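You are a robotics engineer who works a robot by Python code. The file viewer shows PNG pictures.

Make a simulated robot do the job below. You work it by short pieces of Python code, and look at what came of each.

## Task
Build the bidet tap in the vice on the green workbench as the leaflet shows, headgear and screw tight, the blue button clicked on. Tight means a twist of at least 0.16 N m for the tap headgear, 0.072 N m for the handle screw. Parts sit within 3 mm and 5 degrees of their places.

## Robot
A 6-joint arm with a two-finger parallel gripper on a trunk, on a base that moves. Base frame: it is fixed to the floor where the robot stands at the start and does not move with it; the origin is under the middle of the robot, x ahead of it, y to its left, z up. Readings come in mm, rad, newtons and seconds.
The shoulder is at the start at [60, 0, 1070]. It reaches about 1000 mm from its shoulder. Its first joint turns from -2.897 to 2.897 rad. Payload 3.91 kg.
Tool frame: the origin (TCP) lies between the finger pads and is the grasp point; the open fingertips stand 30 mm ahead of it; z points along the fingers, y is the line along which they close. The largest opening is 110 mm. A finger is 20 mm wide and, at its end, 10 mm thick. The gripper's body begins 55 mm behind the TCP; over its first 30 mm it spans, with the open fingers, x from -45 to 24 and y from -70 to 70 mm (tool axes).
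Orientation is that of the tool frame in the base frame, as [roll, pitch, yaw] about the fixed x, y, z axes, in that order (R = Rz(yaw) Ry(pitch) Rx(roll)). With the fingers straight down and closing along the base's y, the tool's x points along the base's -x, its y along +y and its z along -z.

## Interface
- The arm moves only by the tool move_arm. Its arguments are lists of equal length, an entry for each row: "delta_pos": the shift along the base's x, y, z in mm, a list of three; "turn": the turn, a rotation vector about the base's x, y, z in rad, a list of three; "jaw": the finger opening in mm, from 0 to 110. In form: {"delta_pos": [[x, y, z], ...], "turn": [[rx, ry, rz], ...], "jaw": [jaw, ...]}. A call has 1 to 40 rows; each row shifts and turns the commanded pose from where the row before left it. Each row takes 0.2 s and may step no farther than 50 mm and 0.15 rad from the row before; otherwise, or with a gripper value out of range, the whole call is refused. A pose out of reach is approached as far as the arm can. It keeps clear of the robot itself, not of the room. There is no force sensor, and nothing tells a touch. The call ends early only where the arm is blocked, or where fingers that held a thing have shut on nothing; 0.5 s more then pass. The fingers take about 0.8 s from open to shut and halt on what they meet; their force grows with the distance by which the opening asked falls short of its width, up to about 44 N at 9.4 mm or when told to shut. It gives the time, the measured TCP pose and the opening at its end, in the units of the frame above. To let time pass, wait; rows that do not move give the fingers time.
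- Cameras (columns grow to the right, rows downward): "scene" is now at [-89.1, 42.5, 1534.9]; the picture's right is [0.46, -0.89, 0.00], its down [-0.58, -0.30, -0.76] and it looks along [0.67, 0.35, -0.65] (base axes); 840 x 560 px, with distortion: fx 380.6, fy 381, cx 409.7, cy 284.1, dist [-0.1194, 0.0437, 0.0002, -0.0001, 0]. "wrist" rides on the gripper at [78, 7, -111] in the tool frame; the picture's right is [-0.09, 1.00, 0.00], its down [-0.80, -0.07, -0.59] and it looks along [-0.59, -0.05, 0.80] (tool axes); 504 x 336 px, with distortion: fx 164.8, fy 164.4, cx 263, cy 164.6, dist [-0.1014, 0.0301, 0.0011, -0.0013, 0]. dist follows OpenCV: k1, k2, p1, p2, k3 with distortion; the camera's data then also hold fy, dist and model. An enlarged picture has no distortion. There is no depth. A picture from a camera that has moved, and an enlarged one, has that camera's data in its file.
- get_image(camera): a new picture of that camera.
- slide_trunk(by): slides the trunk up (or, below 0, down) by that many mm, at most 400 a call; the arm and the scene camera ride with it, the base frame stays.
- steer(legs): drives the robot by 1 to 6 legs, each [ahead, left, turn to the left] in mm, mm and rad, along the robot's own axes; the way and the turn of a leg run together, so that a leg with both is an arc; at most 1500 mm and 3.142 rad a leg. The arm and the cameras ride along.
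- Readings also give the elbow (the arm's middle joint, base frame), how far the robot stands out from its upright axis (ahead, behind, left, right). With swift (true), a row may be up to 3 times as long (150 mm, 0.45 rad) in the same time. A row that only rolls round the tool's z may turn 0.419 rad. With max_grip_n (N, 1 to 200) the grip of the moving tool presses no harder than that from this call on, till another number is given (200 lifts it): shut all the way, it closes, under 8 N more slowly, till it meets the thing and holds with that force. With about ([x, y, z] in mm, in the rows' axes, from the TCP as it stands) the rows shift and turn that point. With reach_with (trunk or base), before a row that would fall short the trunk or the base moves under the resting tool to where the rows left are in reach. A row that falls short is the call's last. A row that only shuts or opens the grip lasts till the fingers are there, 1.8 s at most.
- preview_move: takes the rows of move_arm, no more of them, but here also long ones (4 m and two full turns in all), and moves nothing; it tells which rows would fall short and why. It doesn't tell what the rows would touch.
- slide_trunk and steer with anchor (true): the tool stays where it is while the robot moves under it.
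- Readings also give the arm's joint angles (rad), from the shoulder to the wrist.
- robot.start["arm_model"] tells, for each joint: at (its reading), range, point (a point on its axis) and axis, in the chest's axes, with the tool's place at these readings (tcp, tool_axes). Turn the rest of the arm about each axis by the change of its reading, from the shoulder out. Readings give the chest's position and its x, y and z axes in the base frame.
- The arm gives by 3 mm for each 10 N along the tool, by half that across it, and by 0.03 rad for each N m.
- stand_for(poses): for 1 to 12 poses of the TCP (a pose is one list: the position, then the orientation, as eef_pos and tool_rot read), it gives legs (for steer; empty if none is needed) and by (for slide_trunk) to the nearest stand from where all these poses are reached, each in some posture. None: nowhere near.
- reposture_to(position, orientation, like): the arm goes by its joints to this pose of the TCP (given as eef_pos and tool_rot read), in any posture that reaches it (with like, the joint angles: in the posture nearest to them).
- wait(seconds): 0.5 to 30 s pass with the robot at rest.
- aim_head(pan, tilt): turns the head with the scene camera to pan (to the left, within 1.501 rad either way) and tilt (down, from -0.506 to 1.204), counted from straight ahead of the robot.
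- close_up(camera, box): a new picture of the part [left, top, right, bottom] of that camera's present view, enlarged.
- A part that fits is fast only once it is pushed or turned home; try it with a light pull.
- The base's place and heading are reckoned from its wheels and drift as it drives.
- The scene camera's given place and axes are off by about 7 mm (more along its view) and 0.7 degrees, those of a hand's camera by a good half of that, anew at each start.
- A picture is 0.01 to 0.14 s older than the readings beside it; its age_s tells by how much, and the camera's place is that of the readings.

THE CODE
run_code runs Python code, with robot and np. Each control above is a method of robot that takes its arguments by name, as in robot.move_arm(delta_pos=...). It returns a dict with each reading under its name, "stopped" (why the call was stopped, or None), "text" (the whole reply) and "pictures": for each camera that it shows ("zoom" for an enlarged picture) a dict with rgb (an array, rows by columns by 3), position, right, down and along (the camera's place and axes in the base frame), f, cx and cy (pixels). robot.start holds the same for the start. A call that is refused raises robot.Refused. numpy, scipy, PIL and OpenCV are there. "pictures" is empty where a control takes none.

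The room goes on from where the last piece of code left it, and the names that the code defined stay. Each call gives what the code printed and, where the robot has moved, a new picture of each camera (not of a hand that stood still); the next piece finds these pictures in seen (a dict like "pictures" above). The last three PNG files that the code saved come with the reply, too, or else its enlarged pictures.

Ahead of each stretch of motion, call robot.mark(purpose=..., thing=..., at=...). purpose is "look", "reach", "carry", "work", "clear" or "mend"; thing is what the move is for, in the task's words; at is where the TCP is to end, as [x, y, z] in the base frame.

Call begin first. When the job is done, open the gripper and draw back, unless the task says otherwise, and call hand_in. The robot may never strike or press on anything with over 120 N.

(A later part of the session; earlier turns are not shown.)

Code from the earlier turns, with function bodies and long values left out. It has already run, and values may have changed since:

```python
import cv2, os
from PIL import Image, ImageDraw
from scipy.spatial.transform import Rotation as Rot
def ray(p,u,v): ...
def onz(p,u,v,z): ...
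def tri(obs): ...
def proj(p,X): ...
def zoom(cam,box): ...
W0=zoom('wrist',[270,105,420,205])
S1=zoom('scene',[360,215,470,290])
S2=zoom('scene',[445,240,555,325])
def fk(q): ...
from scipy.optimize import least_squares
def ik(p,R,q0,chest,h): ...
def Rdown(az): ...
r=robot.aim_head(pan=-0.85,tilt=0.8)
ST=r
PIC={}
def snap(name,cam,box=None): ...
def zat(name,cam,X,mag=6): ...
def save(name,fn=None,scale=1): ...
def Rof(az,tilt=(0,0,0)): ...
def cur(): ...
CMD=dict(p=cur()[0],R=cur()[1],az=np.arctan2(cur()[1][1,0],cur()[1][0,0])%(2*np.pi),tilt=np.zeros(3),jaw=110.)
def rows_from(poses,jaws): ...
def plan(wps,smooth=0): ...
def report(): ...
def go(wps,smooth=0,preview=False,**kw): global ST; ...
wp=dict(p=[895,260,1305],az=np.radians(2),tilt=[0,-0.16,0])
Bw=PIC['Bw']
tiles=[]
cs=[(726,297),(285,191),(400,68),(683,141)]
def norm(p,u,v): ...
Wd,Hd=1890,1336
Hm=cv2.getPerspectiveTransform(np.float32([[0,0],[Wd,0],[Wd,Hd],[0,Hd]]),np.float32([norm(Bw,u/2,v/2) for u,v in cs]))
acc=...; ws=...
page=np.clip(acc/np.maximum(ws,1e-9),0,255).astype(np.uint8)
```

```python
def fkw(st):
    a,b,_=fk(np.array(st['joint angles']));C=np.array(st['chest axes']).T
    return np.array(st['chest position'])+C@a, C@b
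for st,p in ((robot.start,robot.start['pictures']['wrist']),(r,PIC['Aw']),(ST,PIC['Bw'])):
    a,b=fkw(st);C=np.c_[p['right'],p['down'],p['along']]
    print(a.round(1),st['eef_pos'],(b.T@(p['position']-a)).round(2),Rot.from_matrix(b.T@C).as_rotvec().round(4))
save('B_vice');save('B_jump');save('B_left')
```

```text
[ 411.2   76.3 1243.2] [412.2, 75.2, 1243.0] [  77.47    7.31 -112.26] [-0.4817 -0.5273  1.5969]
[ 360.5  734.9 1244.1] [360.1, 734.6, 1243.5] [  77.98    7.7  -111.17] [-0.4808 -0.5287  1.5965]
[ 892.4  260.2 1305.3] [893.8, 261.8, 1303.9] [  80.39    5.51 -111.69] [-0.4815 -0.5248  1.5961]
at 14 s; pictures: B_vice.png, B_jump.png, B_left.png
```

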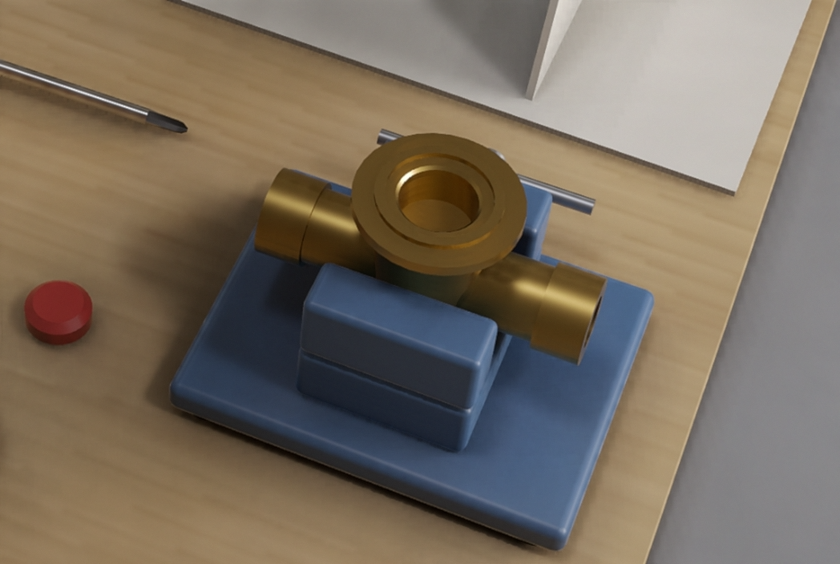

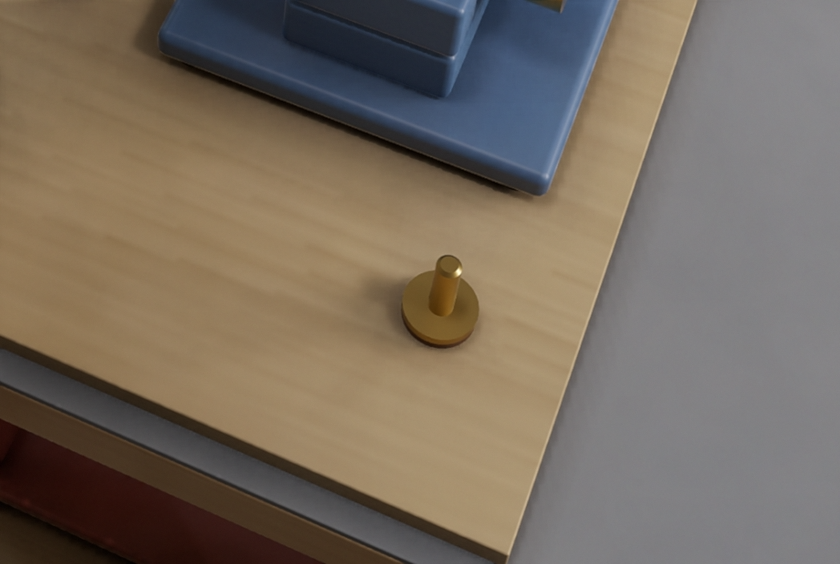

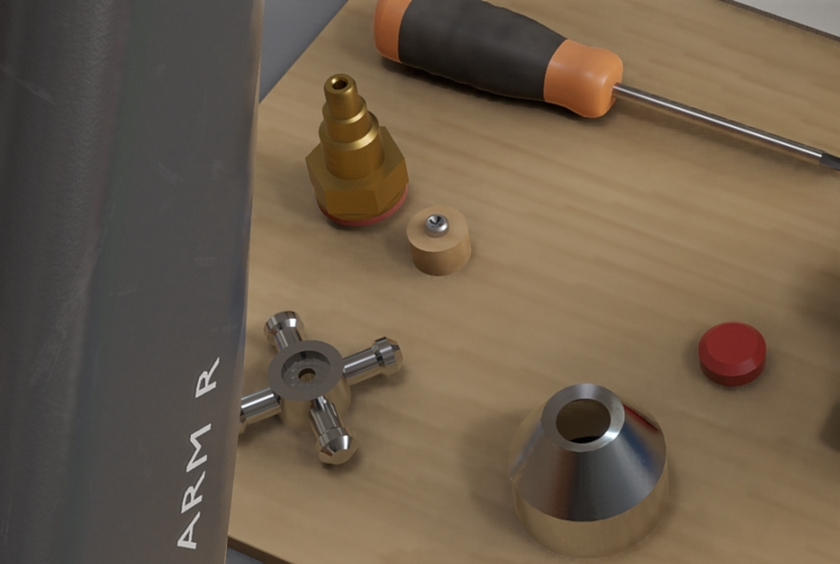

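```python
P=PIC
def h2(u,v,s=2): return ((u+.5)/s-.5,(v+.5)/s-.5)
OBS=[] # (landmark, picture, u, v)
def ob(l,pn,u,v,s=1):
    global OBS
    OBS=[o for o in OBS if not(o[0]==l and o[1]==pn)];OBS.append((l,pn)+h2(u,v,s))
ob('body','B_vice',438.5,194.5);ob('body','Bw_vice',505,204,2)
ob('red','B_vice',58.5,305);ob('red','Bw_vice',82,104,2);ob('red','B_left',732.5,345);ob('red','Bw_left',899,248,2)
ob('jtop','B_jump',449.5,263.5);ob('jtop','Bw_vice',543,416,2)
ob('jdisc','B_jump',440.5,305.5);ob('jdisc','Bw_vice',532.5,374,2)
ob('screw','B_left',436,220.5);ob('screw','Bw_left',522,187,2)
ob('htop','B_left',305.5,369.5);ob('htop','Bw_left',484.5,391,2)
ob('stop','B_left',583,417.5);ob('stop','Bw_left',794,470,2)
for l in sorted({o[0] for o in OBS}):
    X,e=tri([(P[o[1]],o[2],o[3]) for o in OBS if o[0]==l]);print(l,X.round(1),e)
snap('Bw_fL','wrist',[160,125,244,181]);snap('Bw_fR','wrist',[290,115,374,171])
save('Bw_fL',scale=2);save('Bw_fR',scale=2)
def crop(name,box,s=4,fn='crop',marks=()):
    im=Image.fromarray(PIC[name]['rgb']).crop(box);im=im.resize((im.width*s,im.height*s),Image.BICUBIC)
    d=ImageDraw.Draw(im)
    for u,v in marks:
        x,y=(u-box[0]+.5)*s-.5,(v-box[1]+.5)*s-.5;d.ellipse([x-1,y-1,x+1,y+1],fill=(0,255,255))
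    im.save(fn+'.png');return im
crop('B_grip',(170,300,690,460),3)
```

```text
body [696.5 189.  959.5] [3.11, 3.11]
htop [651.2 458.8 885. ] [0.68, 0.68]
jdisc [578.8 165.7 869.3] [2.99, 2.99]
jtop [579.3 165.9 895.4] [3.02, 3.02]
red [693.6 315.4 876.4] [1.58, 1.41, 1.6, 1.71]
screw [724.8 432.3 886.7] [0.03, 0.03]
stop [631.3 353.2 909.3] [0.76, 0.76]
at 14 s; pictures: Bw_fL.png, Bw_fR.png, crop.png
```

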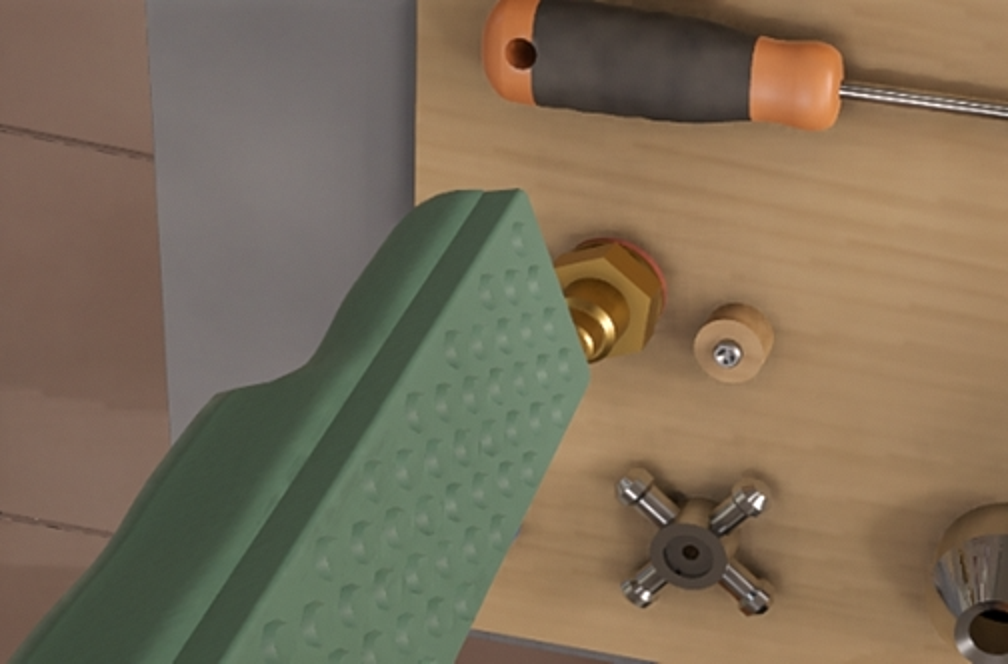

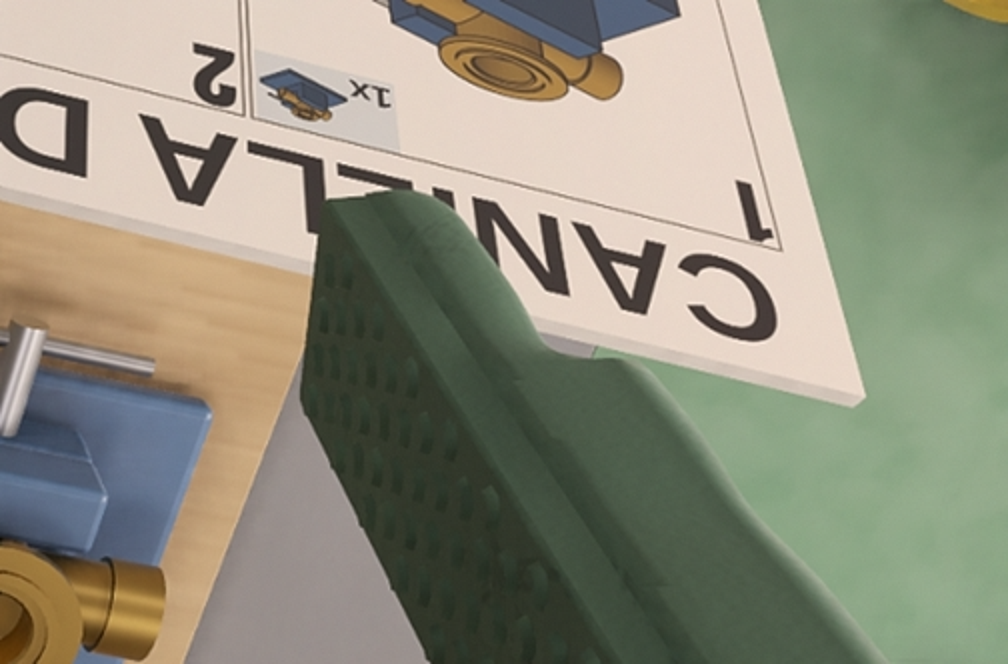

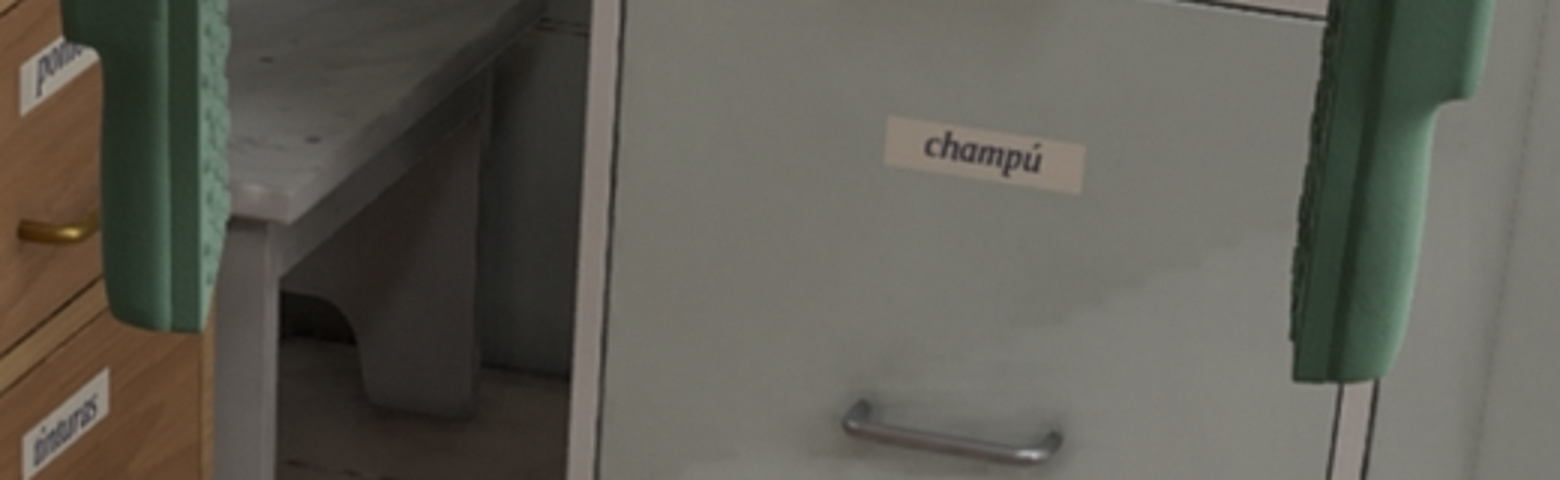

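```python
for n,p,c in (('O_s1',S1,'scene'),('O_s2',S2,'scene'),('Ow',W0,'wrist')):
    p=dict(p);p['cam']=c;p['tcp']=np.array(robot.start['eef_pos']);p['R']=Rot.from_euler('xyz',robot.start['tool_rot']).as_matrix();p['gap']=109.8;PIC[n]=p
ob('blue','O_s1',135.5,290);ob('blue','Ow',423,145.5);ob('htop','O_s1',291,339);ob('htop','Ow',362,148.5);ob('screw','O_s1',440,257.5);ob('screw','Ow',316.5,202.5)
ob('gtop','O_s1',379.5,105);ob('gtop','Ow',368,240);ob('stop','O_s1',525,396);ob('stop','Ow',278,152);ob('body','O_s2',411,112);ob('body','Ow',124,241.5);ob('jtop','O_s2',350,431);ob('jtop','Ow',98,120.5)
ob('blue','A_left',260,354);ob('htop','A_left',443.5,390.5);ob('screw','A_left',572.5,243);ob('gtop','A_left',477,105.5);ob('stop','A_left',719,437.5);ob('body','A_vice',435.5,196);ob('red','A_vice',56.5,307)
ob('F+-','Bw_fL',521,188,2);ob('F--','Bw_fL',590,378,2);ob('F++','Bw_fR',325,199,2);ob('F-+','Bw_fR',301,402,2)
ob('F--','B_grip',170+203/3,300+332/3);ob('F-+','B_grip',170+1294/3,300+380/3)
def camR(p): 
    C=np.c_[p['right'],p['down'],p['along']];u,_,v=np.linalg.svd(C);return u@v
E0p=np.array([77.7,7.3,-111.8]);E0R=Rot.from_rotvec([-0.4813,-0.5272,1.5966]).as_matrix()
def stopof(pn): return pn.split('_')[0].rstrip('w')
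def toolraw(stop):
    p=PIC[stop+'w'];R=camR(p)@E0R.T;return np.array(p['position'])-R@E0p,R
CAL=dict(W=np.zeros(6),S=np.zeros(6),O=np.zeros(3),T={},H={},L={},F=np.array([10.,0.,30.]))
def rv(x): return Rot.from_rotvec(x).as_matrix()
def toolpose(stop,c=None):
    c=c or CAL;p,R=toolraw(stop);d=c['T'].get(stop,np.zeros(6));p=p+d[:3];R=rv(d[3:])@R
    if stop=='O': Q=rv([0,0,c['O'][2]]);p=Q@p+np.r_[c['O'][:2],0];R=Q@R
    return p,R
def campose(pn,c=None):
    c=c or CAL;p=PIC[pn];s=stopof(pn)
    if p['cam']=='wrist':
        t,R=toolpose(s,c);return t+R@(E0p+c['W'][:3]),R@rv(c['W'][3:])@E0R
    C=camR(p);o=np.array(p['position'])+C@c['S'][:3];C=C@rv(c['S'][3:]);d=c['H'].get(s,np.zeros(6));o=o+d[:3];C=rv(d[3:])@C
    if s=='O': Q=rv([0,0,c['O'][2]]);o=Q@o+np.r_[c['O'][:2],0];C=Q@C
    return o,C
def cp(pn):
    p=dict(PIC[pn]);o,C=campose(pn);p.update(position=o,right=C[:,0],down=C[:,1],along=C[:,2]);return p
VERT=[('jtop','jdisc')]
def ba(sigT=(0.3,0.001),sigH=(0.3,0.0005),show=1.5):
    Ls=sorted({o[0] for o in OBS if not o[0].startswith('F') and len({(stopof(b[1]),PIC[b[1]]['cam']) for b in OBS if b[0]==o[0]})>1})
    O=[o for o in OBS if o[0] in Ls or o[0].startswith('F')]
    St=sorted({stopof(o[1]) for o in O})
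    for l in Ls:
        if l not in CAL['L']:
            ob_=[o for o in O if o[0]==l]
            if l.startswith('T:'):
                s=stopof(ob_[0][1]);X=tri([(cp(o[1]),o[2],o[3]) for o in ob_ if stopof(o[1])==s])[0];t,R=toolpose(s);CAL['L'][l]=R.T@(X-t)
            else: CAL['L'][l]=tri([(cp(o[1]),o[2],o[3]) for o in ob_])[0]
    sc6=np.array([1,1,1,1e-3,1e-3,1e-3]);sc3=np.array([1,1,1e-3])
    x0=np.concatenate([CAL['W']/sc6,CAL['S']/sc6,CAL['O']/sc3,CAL['F']]+[CAL['T'].get(s,np.zeros(6))/sc6 for s in St]+[CAL['H'].get(s,np.zeros(6))/sc6 for s in St]+[CAL['L'][l] for l in Ls])
    n=len(St)
    def un(x): return dict(W=x[:6]*sc6,S=x[6:12]*sc6,O=x[12:15]*sc3,F=x[15:18],T={s:x[18+6*i:24+6*i]*sc6 for i,s in enumerate(St)},H={s:x[18+6*(n+i):24+6*(n+i)]*sc6 for i,s in enumerate(St)},L={l:x[18+12*n+3*i:21+12*n+3*i] for i,l in enumerate(Ls)})
    def res(x):
        c=un(x);out=[];cc={};tt={}
        for l,pn,u,v in O:
            p=PIC[pn];s=stopof(pn);key=(s,p['cam'])
            if key not in cc: cc[key]=campose(pn,c)
            o,C=cc[key]
            if l[0]=='F' or l.startswith('T:'):
                if s not in tt: tt[s]=toolpose(s,c)
                t,R=tt[s]
                X=t+R@(np.array([(1 if l[1]=='+' else -1)*c['F'][0],(1 if l[2]=='+' else -1)*(p['gap']/2+c['F'][1]),c['F'][2]]) if l[0]=='F' else c['L'][l])
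            else: X=c['L'][l]
            d=C.T@(X-o);out+=[(p['cx']+p['f']*d[0]/d[2]-u)/0.8,(p['cy']+p['f']*d[1]/d[2]-v)/0.8]
        pr=[c['W'][:3]/2.5,c['W'][3:]/.005,c['S'][:3]/5,c['S'][3:]/.008,c['O']/[20,20,.03],(c['F']-[10,0,30])/[.7,.5,.3]]
        for s in St: pr+=[c['T'][s][:3]/sigT[0],c['T'][s][3:]/sigT[1],c['H'][s][:3]/sigH[0],c['H'][s][3:]/sigH[1]]
        return np.concatenate([out]+pr)
    s=least_squares(res,x0,loss='soft_l1',f_scale=2,max_nfev=12);c=un(s.x);L=dict(CAL['L']);L.update(c['L']);CAL.update(c);CAL['L']=L
    sd=np.sqrt(np.diag(np.linalg.inv(s.jac.T@s.jac)));sdc=un(sd)
    print('cost',round(s.cost,1),'nobs',len(O));print('W',CAL['W'].round(4),'+-',sdc['W'].round(4));print('S',CAL['S'].round(4),'O',CAL['O'].round(3),'F',CAL['F'].round(2))
    for l in Ls: print(' ',l,CAL['L'][l].round(2),'+-',sdc['L'][l].round(2))
    for i,o in enumerate(O):
        e=s.fun[2*i:2*i+2]*.8
        if np.linalg.norm(e)>show: print('  res',o[:2],e.round(1))
np.set_printoptions(suppress=True,linewidth=160)
ba()
```

```text
cost 296.5 nobs 43
W [ 2.4713  3.185  -2.6009  0.0018 -0.0026  0.0029] +- [0.7885 0.4147 1.2998 0.0018 0.0036 0.0017]
S [-3.0949  0.0826  5.8037 -0.0014 -0.0011 -0.0003] O [-2.371 -7.505 -0.004] F [ 9.93  1.61 28.89]
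  blue [643.85 523.83 900.22] +- [ 8.71  6.43 13.01]
  body [693.36 191.33 963.3 ] +- [1.38 0.73 3.61]
  gtop [719.72 459.77 958.71] +- [11.84  6.23 13.23]
  htop [648.4  460.36 889.65] +- [1.55 1.99 3.91]
  jdisc [578.89 168.06 871.42] +- [2.38 1.03 5.19]
  jtop [578.1  169.16 902.71] +- [1.88 1.02 4.05]
  red [691.31 317.45 878.84] +- [1.32 1.16 4.05]
  screw [721.93 434.4  889.38] +- [1.35 1.79 3.95]
  stop [628.18 354.93 914.35] +- [1.61 1.36 3.81]
  res ('body', 'Bw_vice') [0.1 2.2]
  res ('red', 'B_left') [0.1 2.1]
  res ('jtop', 'B_jump') [-2.1 -5.1]
  res ('jdisc', 'Bw_vice') [ 0.6 -4.6]
  res ('screw', 'Bw_left') [-1.2  1.5]
  res ('htop', 'B_left') [1.5 0.2]
  res ('htop', 'Bw_left') [-1.5  2. ]
  res ('stop', 'Bw_left') [-0.7  2.1]
  res ('blue', 'O_s1') [  0.1 -12.4]
  res ('blue', 'Ow') [ 8.8 -0.1]
  res ('htop', 'O_s1') [-1.4  1.1]
  res ('screw', 'Ow') [-0.4  1.7]
  res ('gtop', 'O_s1') [ -0.7 -14.6]
  res ('gtop', 'Ow') [8.6 0.5]
  res ('stop', 'O_s1') [-0.1  2.2]
  res ('body', 'O_s2') [1.2 1.6]
  res ('body', 'Ow') [-1.6  1.1]
  res ('jtop', 'O_s2') [0.9 1.3]
  res ('jtop', 'Ow') [-2.9 -1.1]
  res ('blue', 'A_left') [1.1 2.7]
  res ('gtop', 'A_left') [2.5 4.2]
  res ('F+-', 'Bw_fL') [ 0.6 -1.9]
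  res ('F--', 'B_grip') [ 0.1 14.6]
  res ('F-+', 'B_grip') [-1.7 16.1]
at 14 s; pictures: none, as the robot has not moved
```

```python
_ls=least_squares
def least_squares(f,x0,**kw):
    if kw.get('loss')=='soft_l1' and kw.get('max_nfev')==12: return _ls(f,x0,method='lm')
    return _ls(f,x0,**kw)
ba()
```

```text
cost 20.5 nobs 43
W [ 2.9375  3.4424 -0.0741  0.0021 -0.0089  0.0053] +- [0.3542 0.266  0.7692 0.0012 0.002  0.0012]
S [-1.4063  2.6015 13.6307 -0.0019 -0.0031 -0.0011] O [-8.819 -9.194 -0.007] F [ 9.85  1.28 29.95]
  blue [657.68 532.56 877.02] +- [1.37 1.8  2.43]
  body [692.82 191.12 958.57] +- [0.77 0.55 1.74]
  gtop [740.58 469.58 932.31] +- [1.58 1.52 2.29]
  htop [647.99 459.19 885.16] +- [0.94 1.3  2.07]
  jdisc [576.09 168.45 872.89] +- [1.09 0.77 2.35]
  jtop [576.45 168.6  898.78] +- [1.07 0.77 2.15]
  red [689.88 316.69 875.9 ] +- [0.78 0.78 2.09]
  screw [721.43 433.47 884.58] +- [0.82 1.17 2.03]
  stop [627.71 354.04 910.09] +- [0.94 0.93 1.98]
at 14 s; pictures: none, as the robot has not moved
```

```python
robot.mark(purpose="reach",thing="tap jumper (washer valve)",at=[576,168,917])
go(dict(p=[680,198,1092],az=np.radians(-3),tilt=[0,0,0],jaw=40))
def stop(s,**targets):
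    snap(s,'scene');snap(s+'w','wrist')
    t,R=toolraw(s);print('tool by camera',t.round(2),'minus cmd',(t-CMD['p']).round(2),Rot.from_matrix(R@CMD['R'].T).as_rotvec().round(4),'fk',(fkw(ST)[0]-t).round(2))
    STOPS[s]=(dict(CMD),{k:v for k,v in ST.items() if k!='pictures'})
STOPS={}
def zc(name,X,mag=6):
    s=stopof(name);cam='wrist' if name.split('_')[0].endswith('w') else 'scene'
    full=cp(s+('w' if cam=='wrist' else ''));H,W=full['rgb'].shape[:2]
    u,v=proj(full,X);w,h=W/mag/2,H/mag/2
    u=min(max(u,w),W-w);v=min(max(v,h),H-h)
    return snap(name,cam,[u-w,v-h,u+w,v+h])
stop('C');L=CAL['L'];t,R=toolpose('C')
zc('Cw_body',L['body']);zc('Cw_jump',L['jdisc']);zc('Cw_tip',t+R@[0,0,28]);zc('C_tip',t+R@[0,0,60]);zc('Cw_red',L['red']);zc('Cw_shroud',L['stop']);zc('Cw_left',[700,480,890])
save('Cw_body',scale=2);save('Cw_left',scale=2);save('C_tip')
```

```text
t 16.4 stopped None | tcp [ 677.4  197.8 1091.1] err [-2.6 -0.2 -0.9] roterr [-0.0005  0.001  -0.0016] gap 40.0 
  q [1.307, 0.483, 0.0, 1.454, -0.002, 1.203, 2.911] chest [211.5, 343.6, 1069.4]
tool by camera [ 678.98  197.16 1092.61] minus cmd [-1.02 -0.84  0.61] [-0.002   0.0004 -0.0029] fk [ 0.11  0.61 -0.25]
at 16 s; pictures: scene, wrist, Cw_body.png, Cw_left.png, C_tip.png
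```

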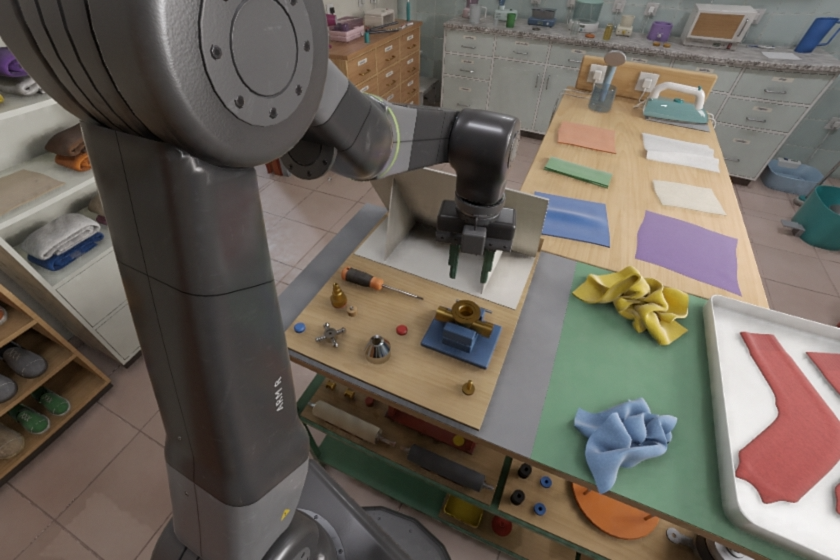

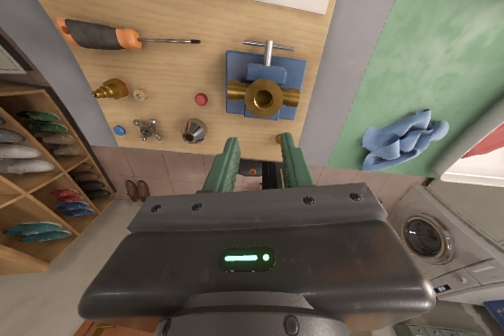

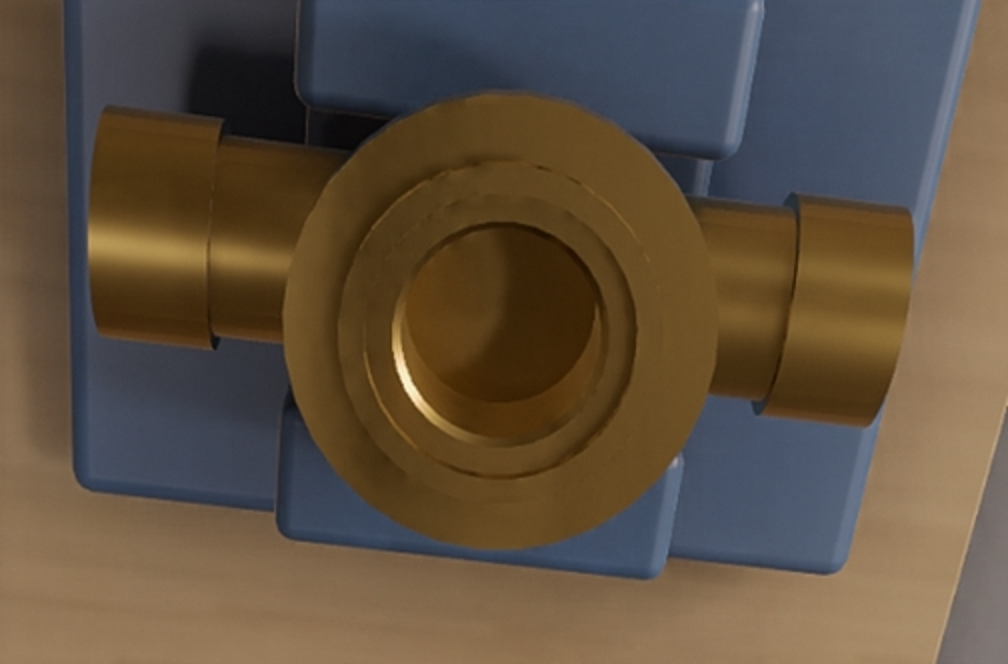

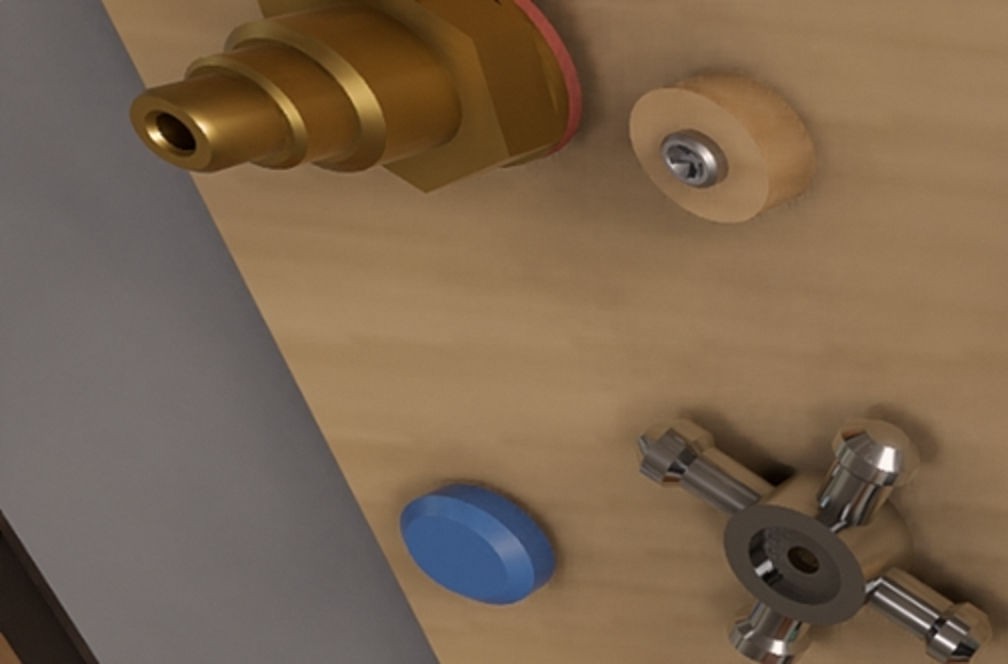

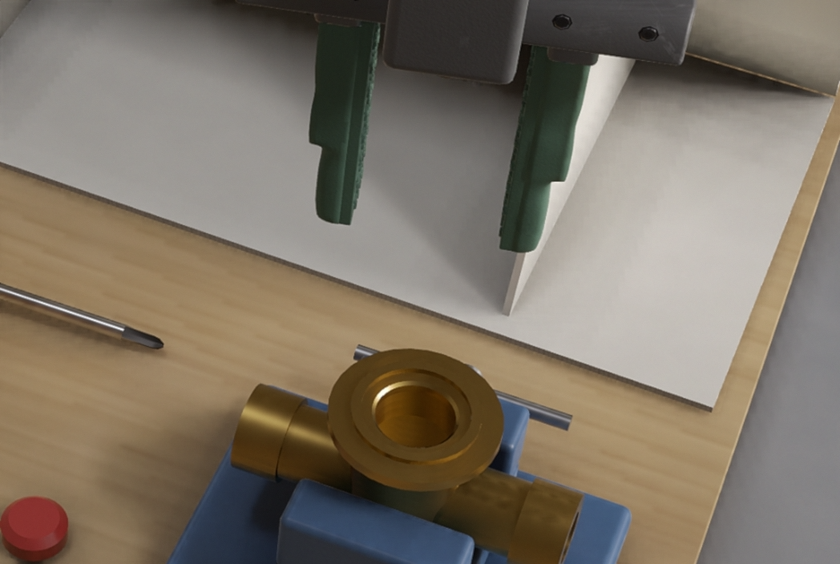

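```python
from scipy import ndimage as ndi
from scipy.optimize import minimize
def projN(p,X):
    d=(np.atleast_2d(X)-p['position'])@np.c_[p['right'],p['down'],p['along']]
    return np.c_[p['cx']+p['f']*d[:,0]/d[:,2],p['cy']+p['f']*d[:,1]/d[:,2]]
def rect(pn,X,half,N=400,ax=((0,-1,0),(-1,0,0))):
    p=cp(pn);g=np.linspace(-half,half,N);a,b=np.meshgrid(g,g)
    Q=np.array(X)+a.reshape(-1,1)*np.array(ax[0])+b.reshape(-1,1)*np.array(ax[1]);uv=projN(p,Q).reshape(N,N,2).astype(np.float32)
    return cv2.remap(p['rgb'],uv[...,0],uv[...,1],cv2.INTER_CUBIC)
def cfit(pn,X,r,search=2.0,dr=0.6,arc=None,half=None,N=400):
    half=half or (r*1.25+search+1.5);im=rect(pn,X,half,N);k=(N-1)/(2*half)
    p=cp(pn);pxmm=p['f']/np.linalg.norm(np.array(X)-p['position'])
    f=ndi.gaussian_filter(np.sqrt(im.astype(float)),(0.6*k/pxmm,0.6*k/pxmm,0));gy,gx=np.gradient(f,axis=(0,1))
    th=np.radians(np.arange(0,360,3.) if arc is None else np.concatenate([np.arange(a,b,2.) for a,b in arc]));c,s=np.cos(th),-np.sin(th)
    def sc(x):
        u=(N-1)/2+k*(x[0]+x[2]*c);v=(N-1)/2+k*(x[1]+x[2]*s)
        g=sum((ndi.map_coordinates(gx[...,i],[v,u],order=1)*c+ndi.map_coordinates(gy[...,i],[v,u],order=1)*s)**2 for i in range(3))
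        return -np.mean(g**0.25)+10*max(0,abs(x[2]-r)-dr)
    st=max(0.2,search/8)
    best=min(((a,b,rr) for a in np.arange(-search,search+.01,st) for b in np.arange(-search,search+.01,st) for rr in np.linspace(r-dr,r+dr,max(1,int(dr/0.15)+1))),key=sc)
    x=minimize(sc,best,method='Nelder-Mead',options=dict(initial_simplex=np.array(best)+np.r_[np.zeros((1,3)),np.eye(3)*.1],xatol=.005)).x
    Y=np.array(X,float)+[-x[1],-x[0],0];I=Image.fromarray(im);d=ImageDraw.Draw(I)
    for a,b in zip(c[::3],s[::3]):
        u=(N-1)/2+k*(x[0]+x[2]*a);v=(N-1)/2+k*(x[1]+x[2]*b);d.point([u,v],fill=(0,255,255))
    u=(N-1)/2+k*x[0];v=(N-1)/2+k*x[1];d.line([u-3,v,u+3,v],fill=(0,255,255));d.line([u,v-3,u,v+3],fill=(0,255,255));d.text((3,3),f'{pn} r={x[2]:.2f} {Y.round(2)}',fill=(255,255,0))
    return Y,x[2],I
def sheet(ims,fn='sheet',cols=4):
    w=max(i.width for i in ims);h=max(i.height for i in ims);cols=min(cols,len(ims));S=Image.new('RGB',(w*cols,h*((len(ims)+cols-1)//cols)))
    for i,m in enumerate(ims): S.paste(m,(w*(i%cols),h*(i//cols)))
    S.save(fn+'.png')
def cob(l,pn,r,X=None,**kw):
    Y,rr,I=cfit(pn,CAL['L'][l] if X is None else X,r,**kw);u,v=projN(cp(pn),Y)[0];ob(l,pn,u,v);return I
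ims=[]
for pn in ('A_vice','B_vice','Bw_vice','C_tip','Cw_body'): ims.append(cob('body',pn,14.2,dr=.4))
for pn in ('A_left','Bw_left','Cw_left'): ims.append(cob('htop',pn,13,dr=.8))
for pn in ('A_left','Bw_left','Cw_shroud'): ims.append(cob('stop',pn,13.5,dr=.8))
for pn in ('A_left','Cw_left'): ims.append(cob('blue',pn,9.5,dr=.8,search=3))
for pn in ('B_vice','Bw_vice','Cw_red'): ims.append(cob('red',pn,9.5,dr=.8))
sheet(ims);save('Cw_tip',scale=2)
```

```text
at 16 s; pictures: sheet.png, Cw_tip.png
```

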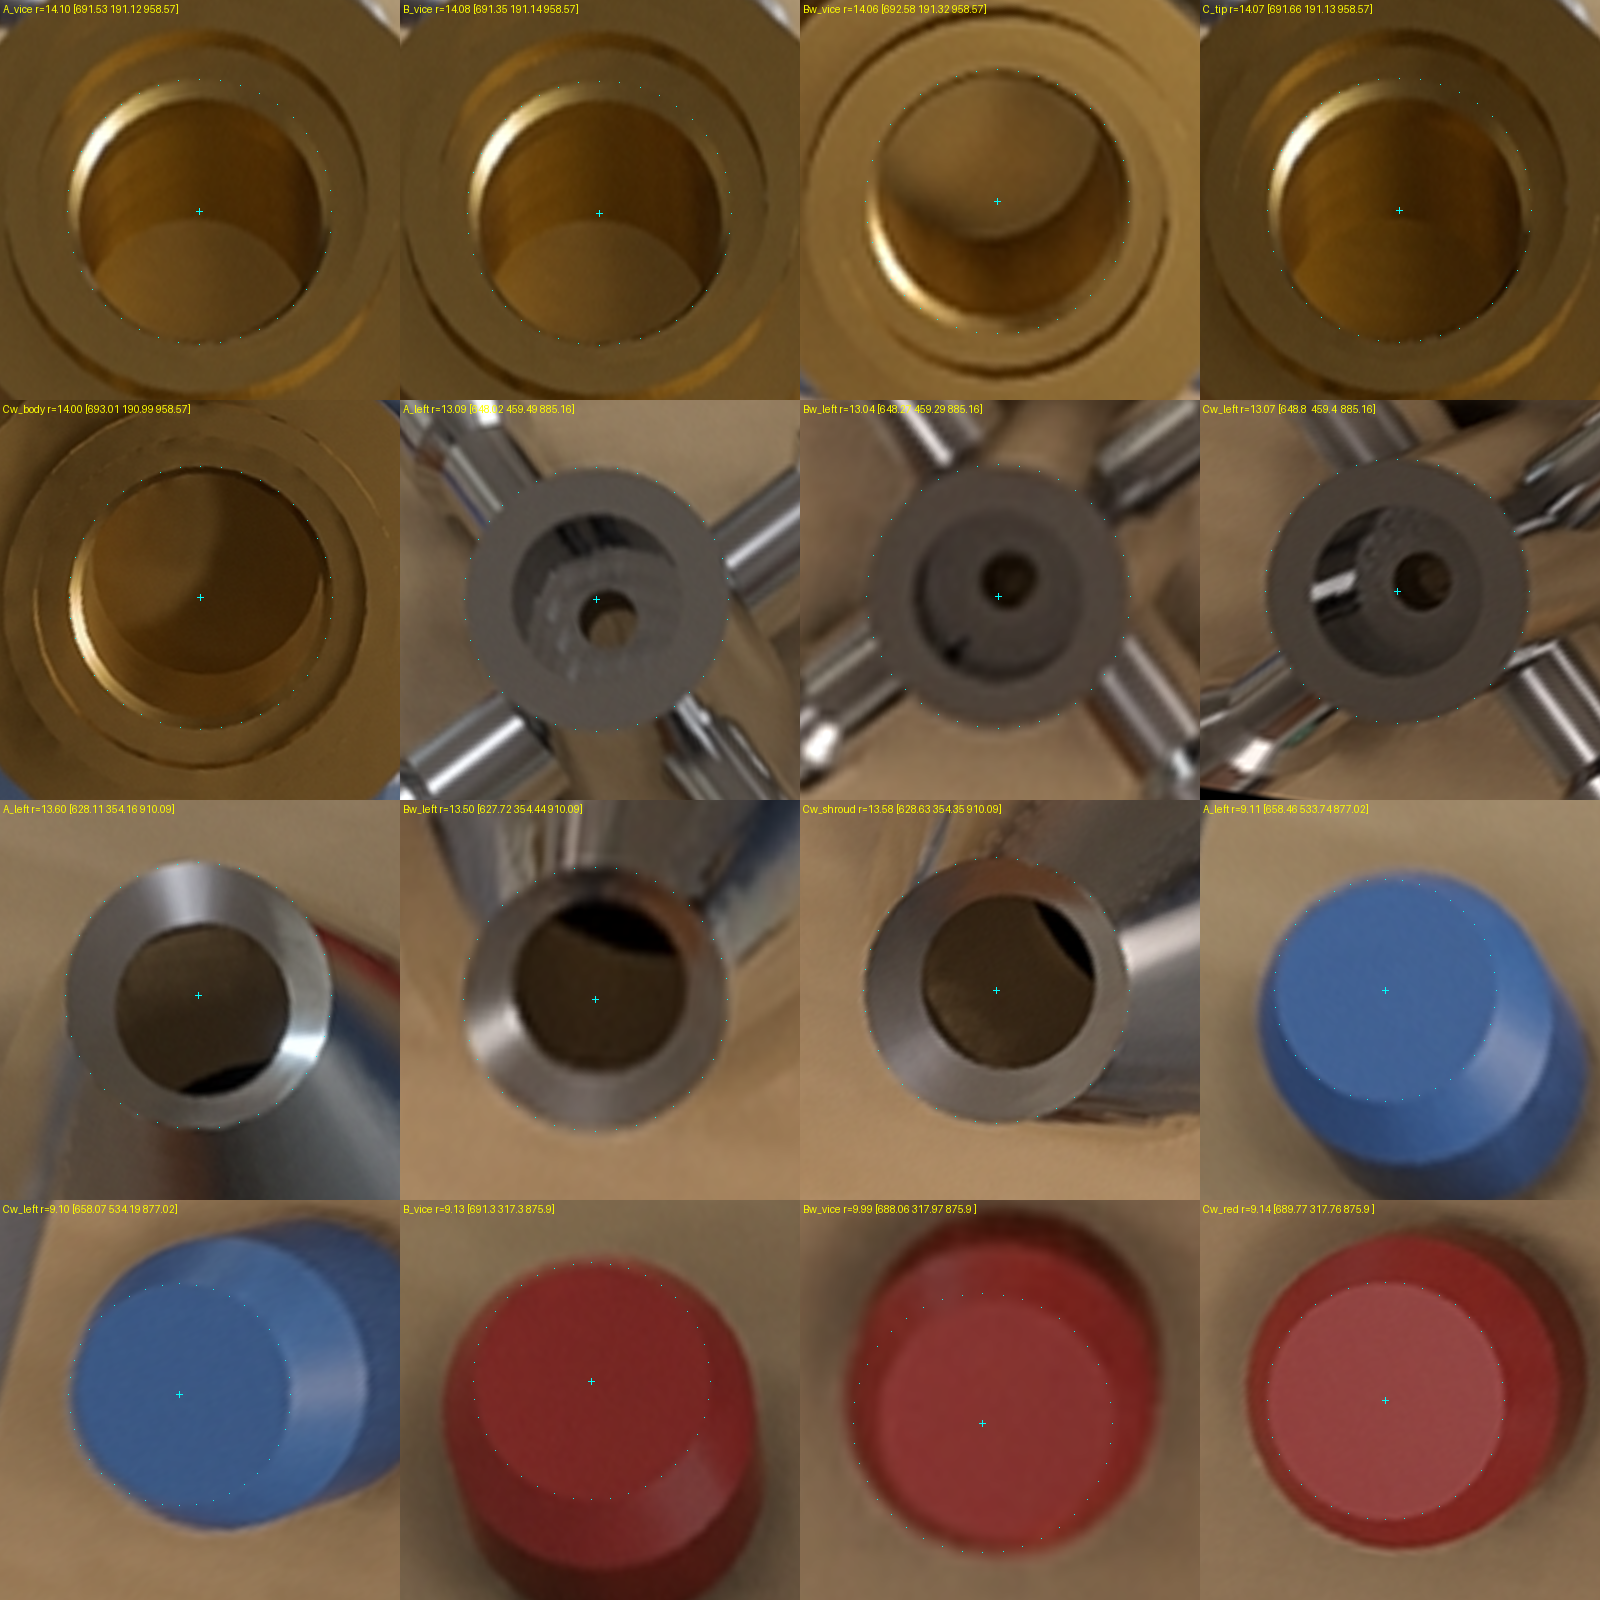

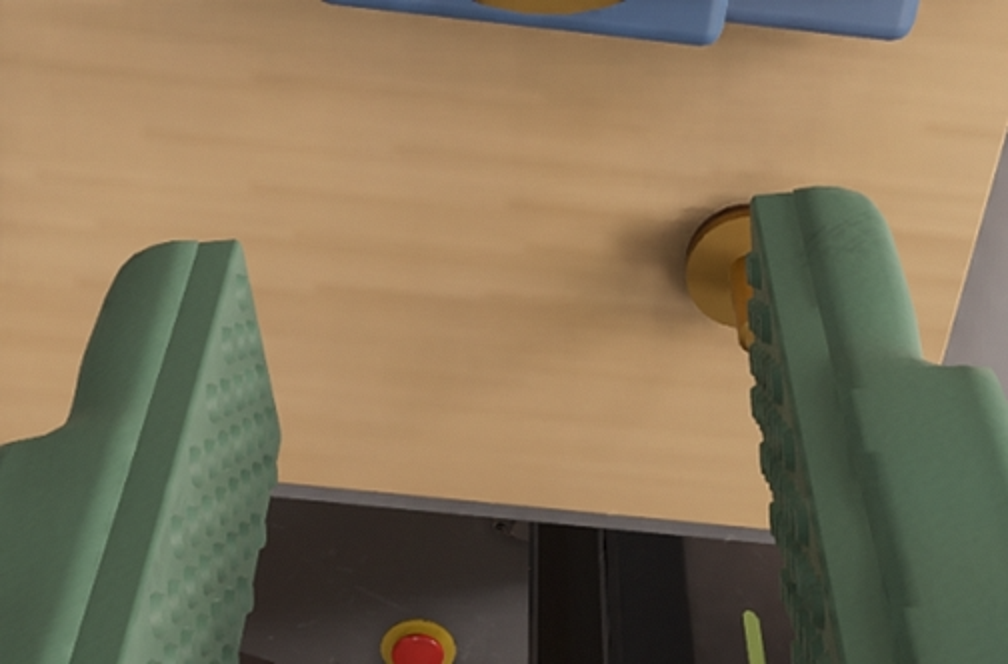

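```python
ob('F+-','Cw_tip',237,239,2);ob('F--','Cw_tip',281,436,2);ob('F++','Cw_tip',752,196,2)
ob('F--','C_tip',350.5,224);ob('F-+','C_tip',500,248.5)
ob('screw','Cw_left',686,159,2)
def drop(l,pn):
    global OBS;OBS=[o for o in OBS if not(o[0]==l and o[1]==pn)]
drop('red','Bw_vice');drop('red','Bw_left');drop('red','B_left')
ims=[cob('red','A_vice',9.1,dr=.2),cob('red','C_tip',9.1,dr=.2),cob('gtop','Cw_left',6,dr=.8),cob('gtop','A_left',6,dr=.8),cob('gtop','B_left',6,dr=.8),cob('jdisc','B_jump',12.5,dr=.6),cob('jdisc','Bw_vice',12.5,dr=.6),cob('blue','O_s1',9.1,dr=.2)]
cob('body','O_s2',14.05,dr=.1)
sheet(ims);ba()
```

```text
cost 25.5 nobs 55
W [ 2.4137  3.3049  0.3846  0.0017 -0.0079  0.0051] +- [0.2533 0.1794 0.4236 0.0009 0.0014 0.001 ]
S [-1.7431 -0.0326 15.6397 -0.0044 -0.0021 -0.0013] O [-7.371 -8.825 -0.007] F [ 9.75  1.   29.93]
  blue [658.49 532.18 878.3 ] +- [0.61 0.82 1.05]
  body [692.93 191.06 958.51] +- [0.35 0.31 0.64]
  gtop [741.76 468.98 931.78] +- [0.53 0.67 0.87]
  htop [648.98 458.57 885.69] +- [0.53 0.63 0.93]
  jdisc [577.05 168.64 874.83] +- [0.6  0.48 1.09]
  jtop [577.63 168.71 899.69] +- [0.57 0.46 0.89]
  red [690.36 316.48 878.98] +- [0.46 0.43 0.92]
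  screw [722.07 432.71 885.06] +- [0.51 0.6  0.94]
  stop [628.87 353.74 910.69] +- [0.46 0.46 0.81]
  res ('F--', 'Cw_tip') [-1.   1.3]
at 16 s; pictures: sheet.png
```

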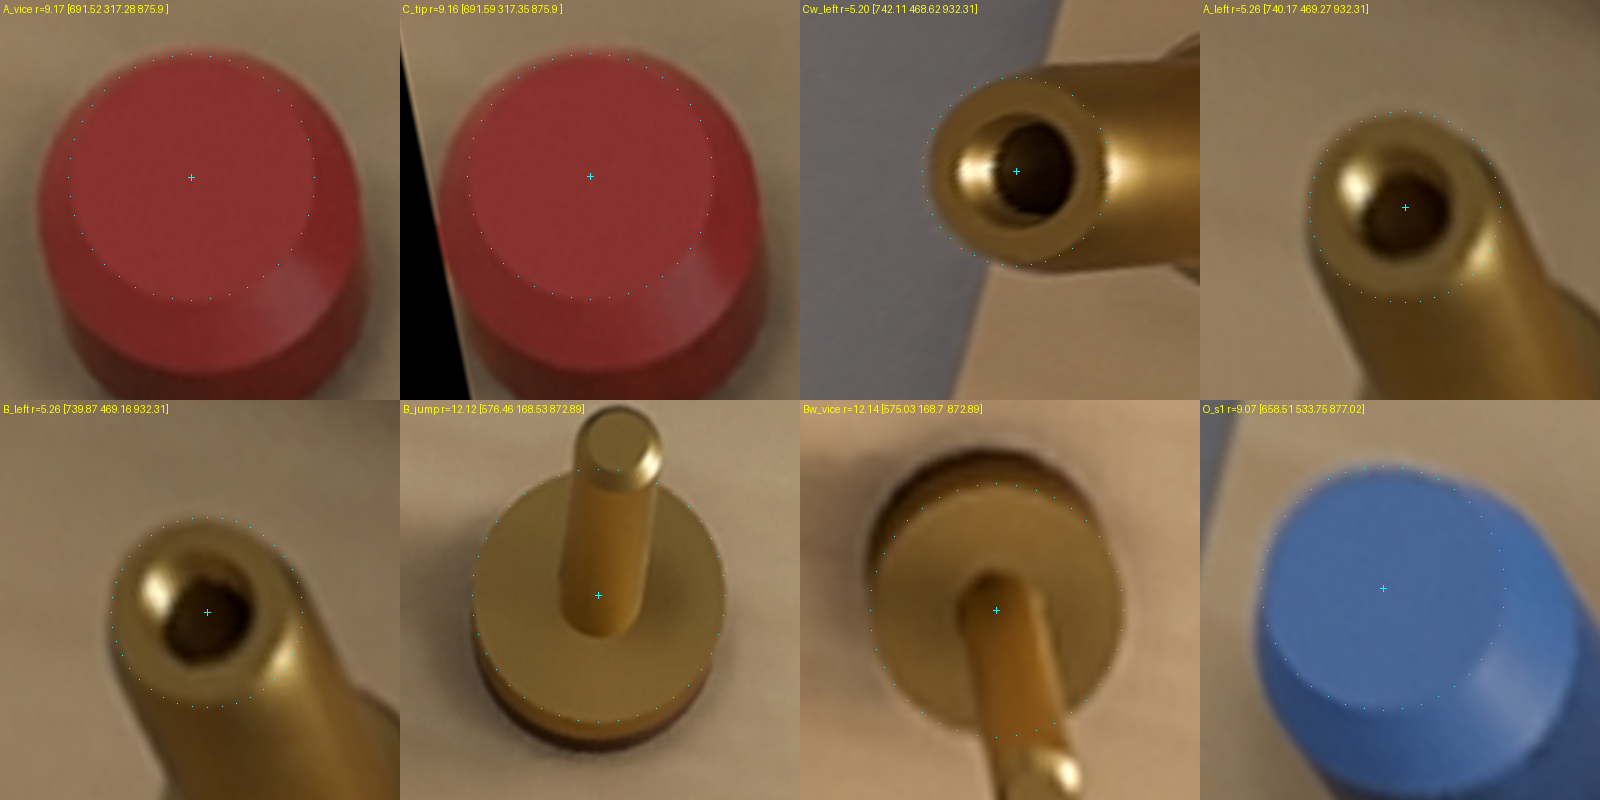

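```python
OFF=np.array([-1.0,-0.7,0.6])   # actual minus commanded
TOFF=np.array([-0.002,0.0004,0])
go([dict(p=np.array([582,170,990])-OFF,jaw=28,tilt=-TOFF),dict(p=np.array([577.4,168.7,917.7])-OFF,v=20)],smooth=1)
def tips(s,z=35,mag=6):
    stop(s);t,R=toolpose(s);zc(s+'w_tip',t+R@[0,0,z],mag);zc(s+'_tip',t+R@[0,0,z]);return t,R
def both(s,a=None,b=None):
    A_=Image.fromarray(PIC[a or s+'w_tip']['rgb']);A_=A_.resize((A_.width*2,A_.height*2),Image.BICUBIC)
    B_=Image.fromarray(PIC[b or s+'_tip']['rgb']).crop((250,115,590,447)).resize((680,664),Image.BICUBIC)
    S=Image.new('RGB',(A_.width+680,max(664,A_.height)));S.paste(A_,(0,0));S.paste(B_,(A_.width,0));S.save('both.png')
tips('D');both('D')
sheet([cob('jdisc','Dw_tip',12.1,dr=.3),cob('jdisc','D_tip',12.1,dr=.3),cob('jtop','Dw_tip',3,dr=.3,search=1.5),cob('jtop','D_tip',3,dr=.3,search=1.5),cob('jtop','B_jump',3,dr=.3,search=1)],cols=5)
```

```text
t 18.7 stopped None | tcp [576.  168.9 930.1] err [-2.4 -0.5 13. ] roterr [ 0.0191 -0.0097 -0.0015] gap 28.3 
  q [1.461, 0.63, 0.0, 1.826, 0.035, 0.686, 2.728] chest [209.2, 344.3, 1069.7]
tool by camera [577.81 169.52 931.42] minus cmd [-0.59  0.12 14.32] [ 0.0176 -0.0104 -0.0008] fk [-0.78  0.35 -1.32]
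at 19 s; pictures: scene, wrist, both.png, sheet.png
```

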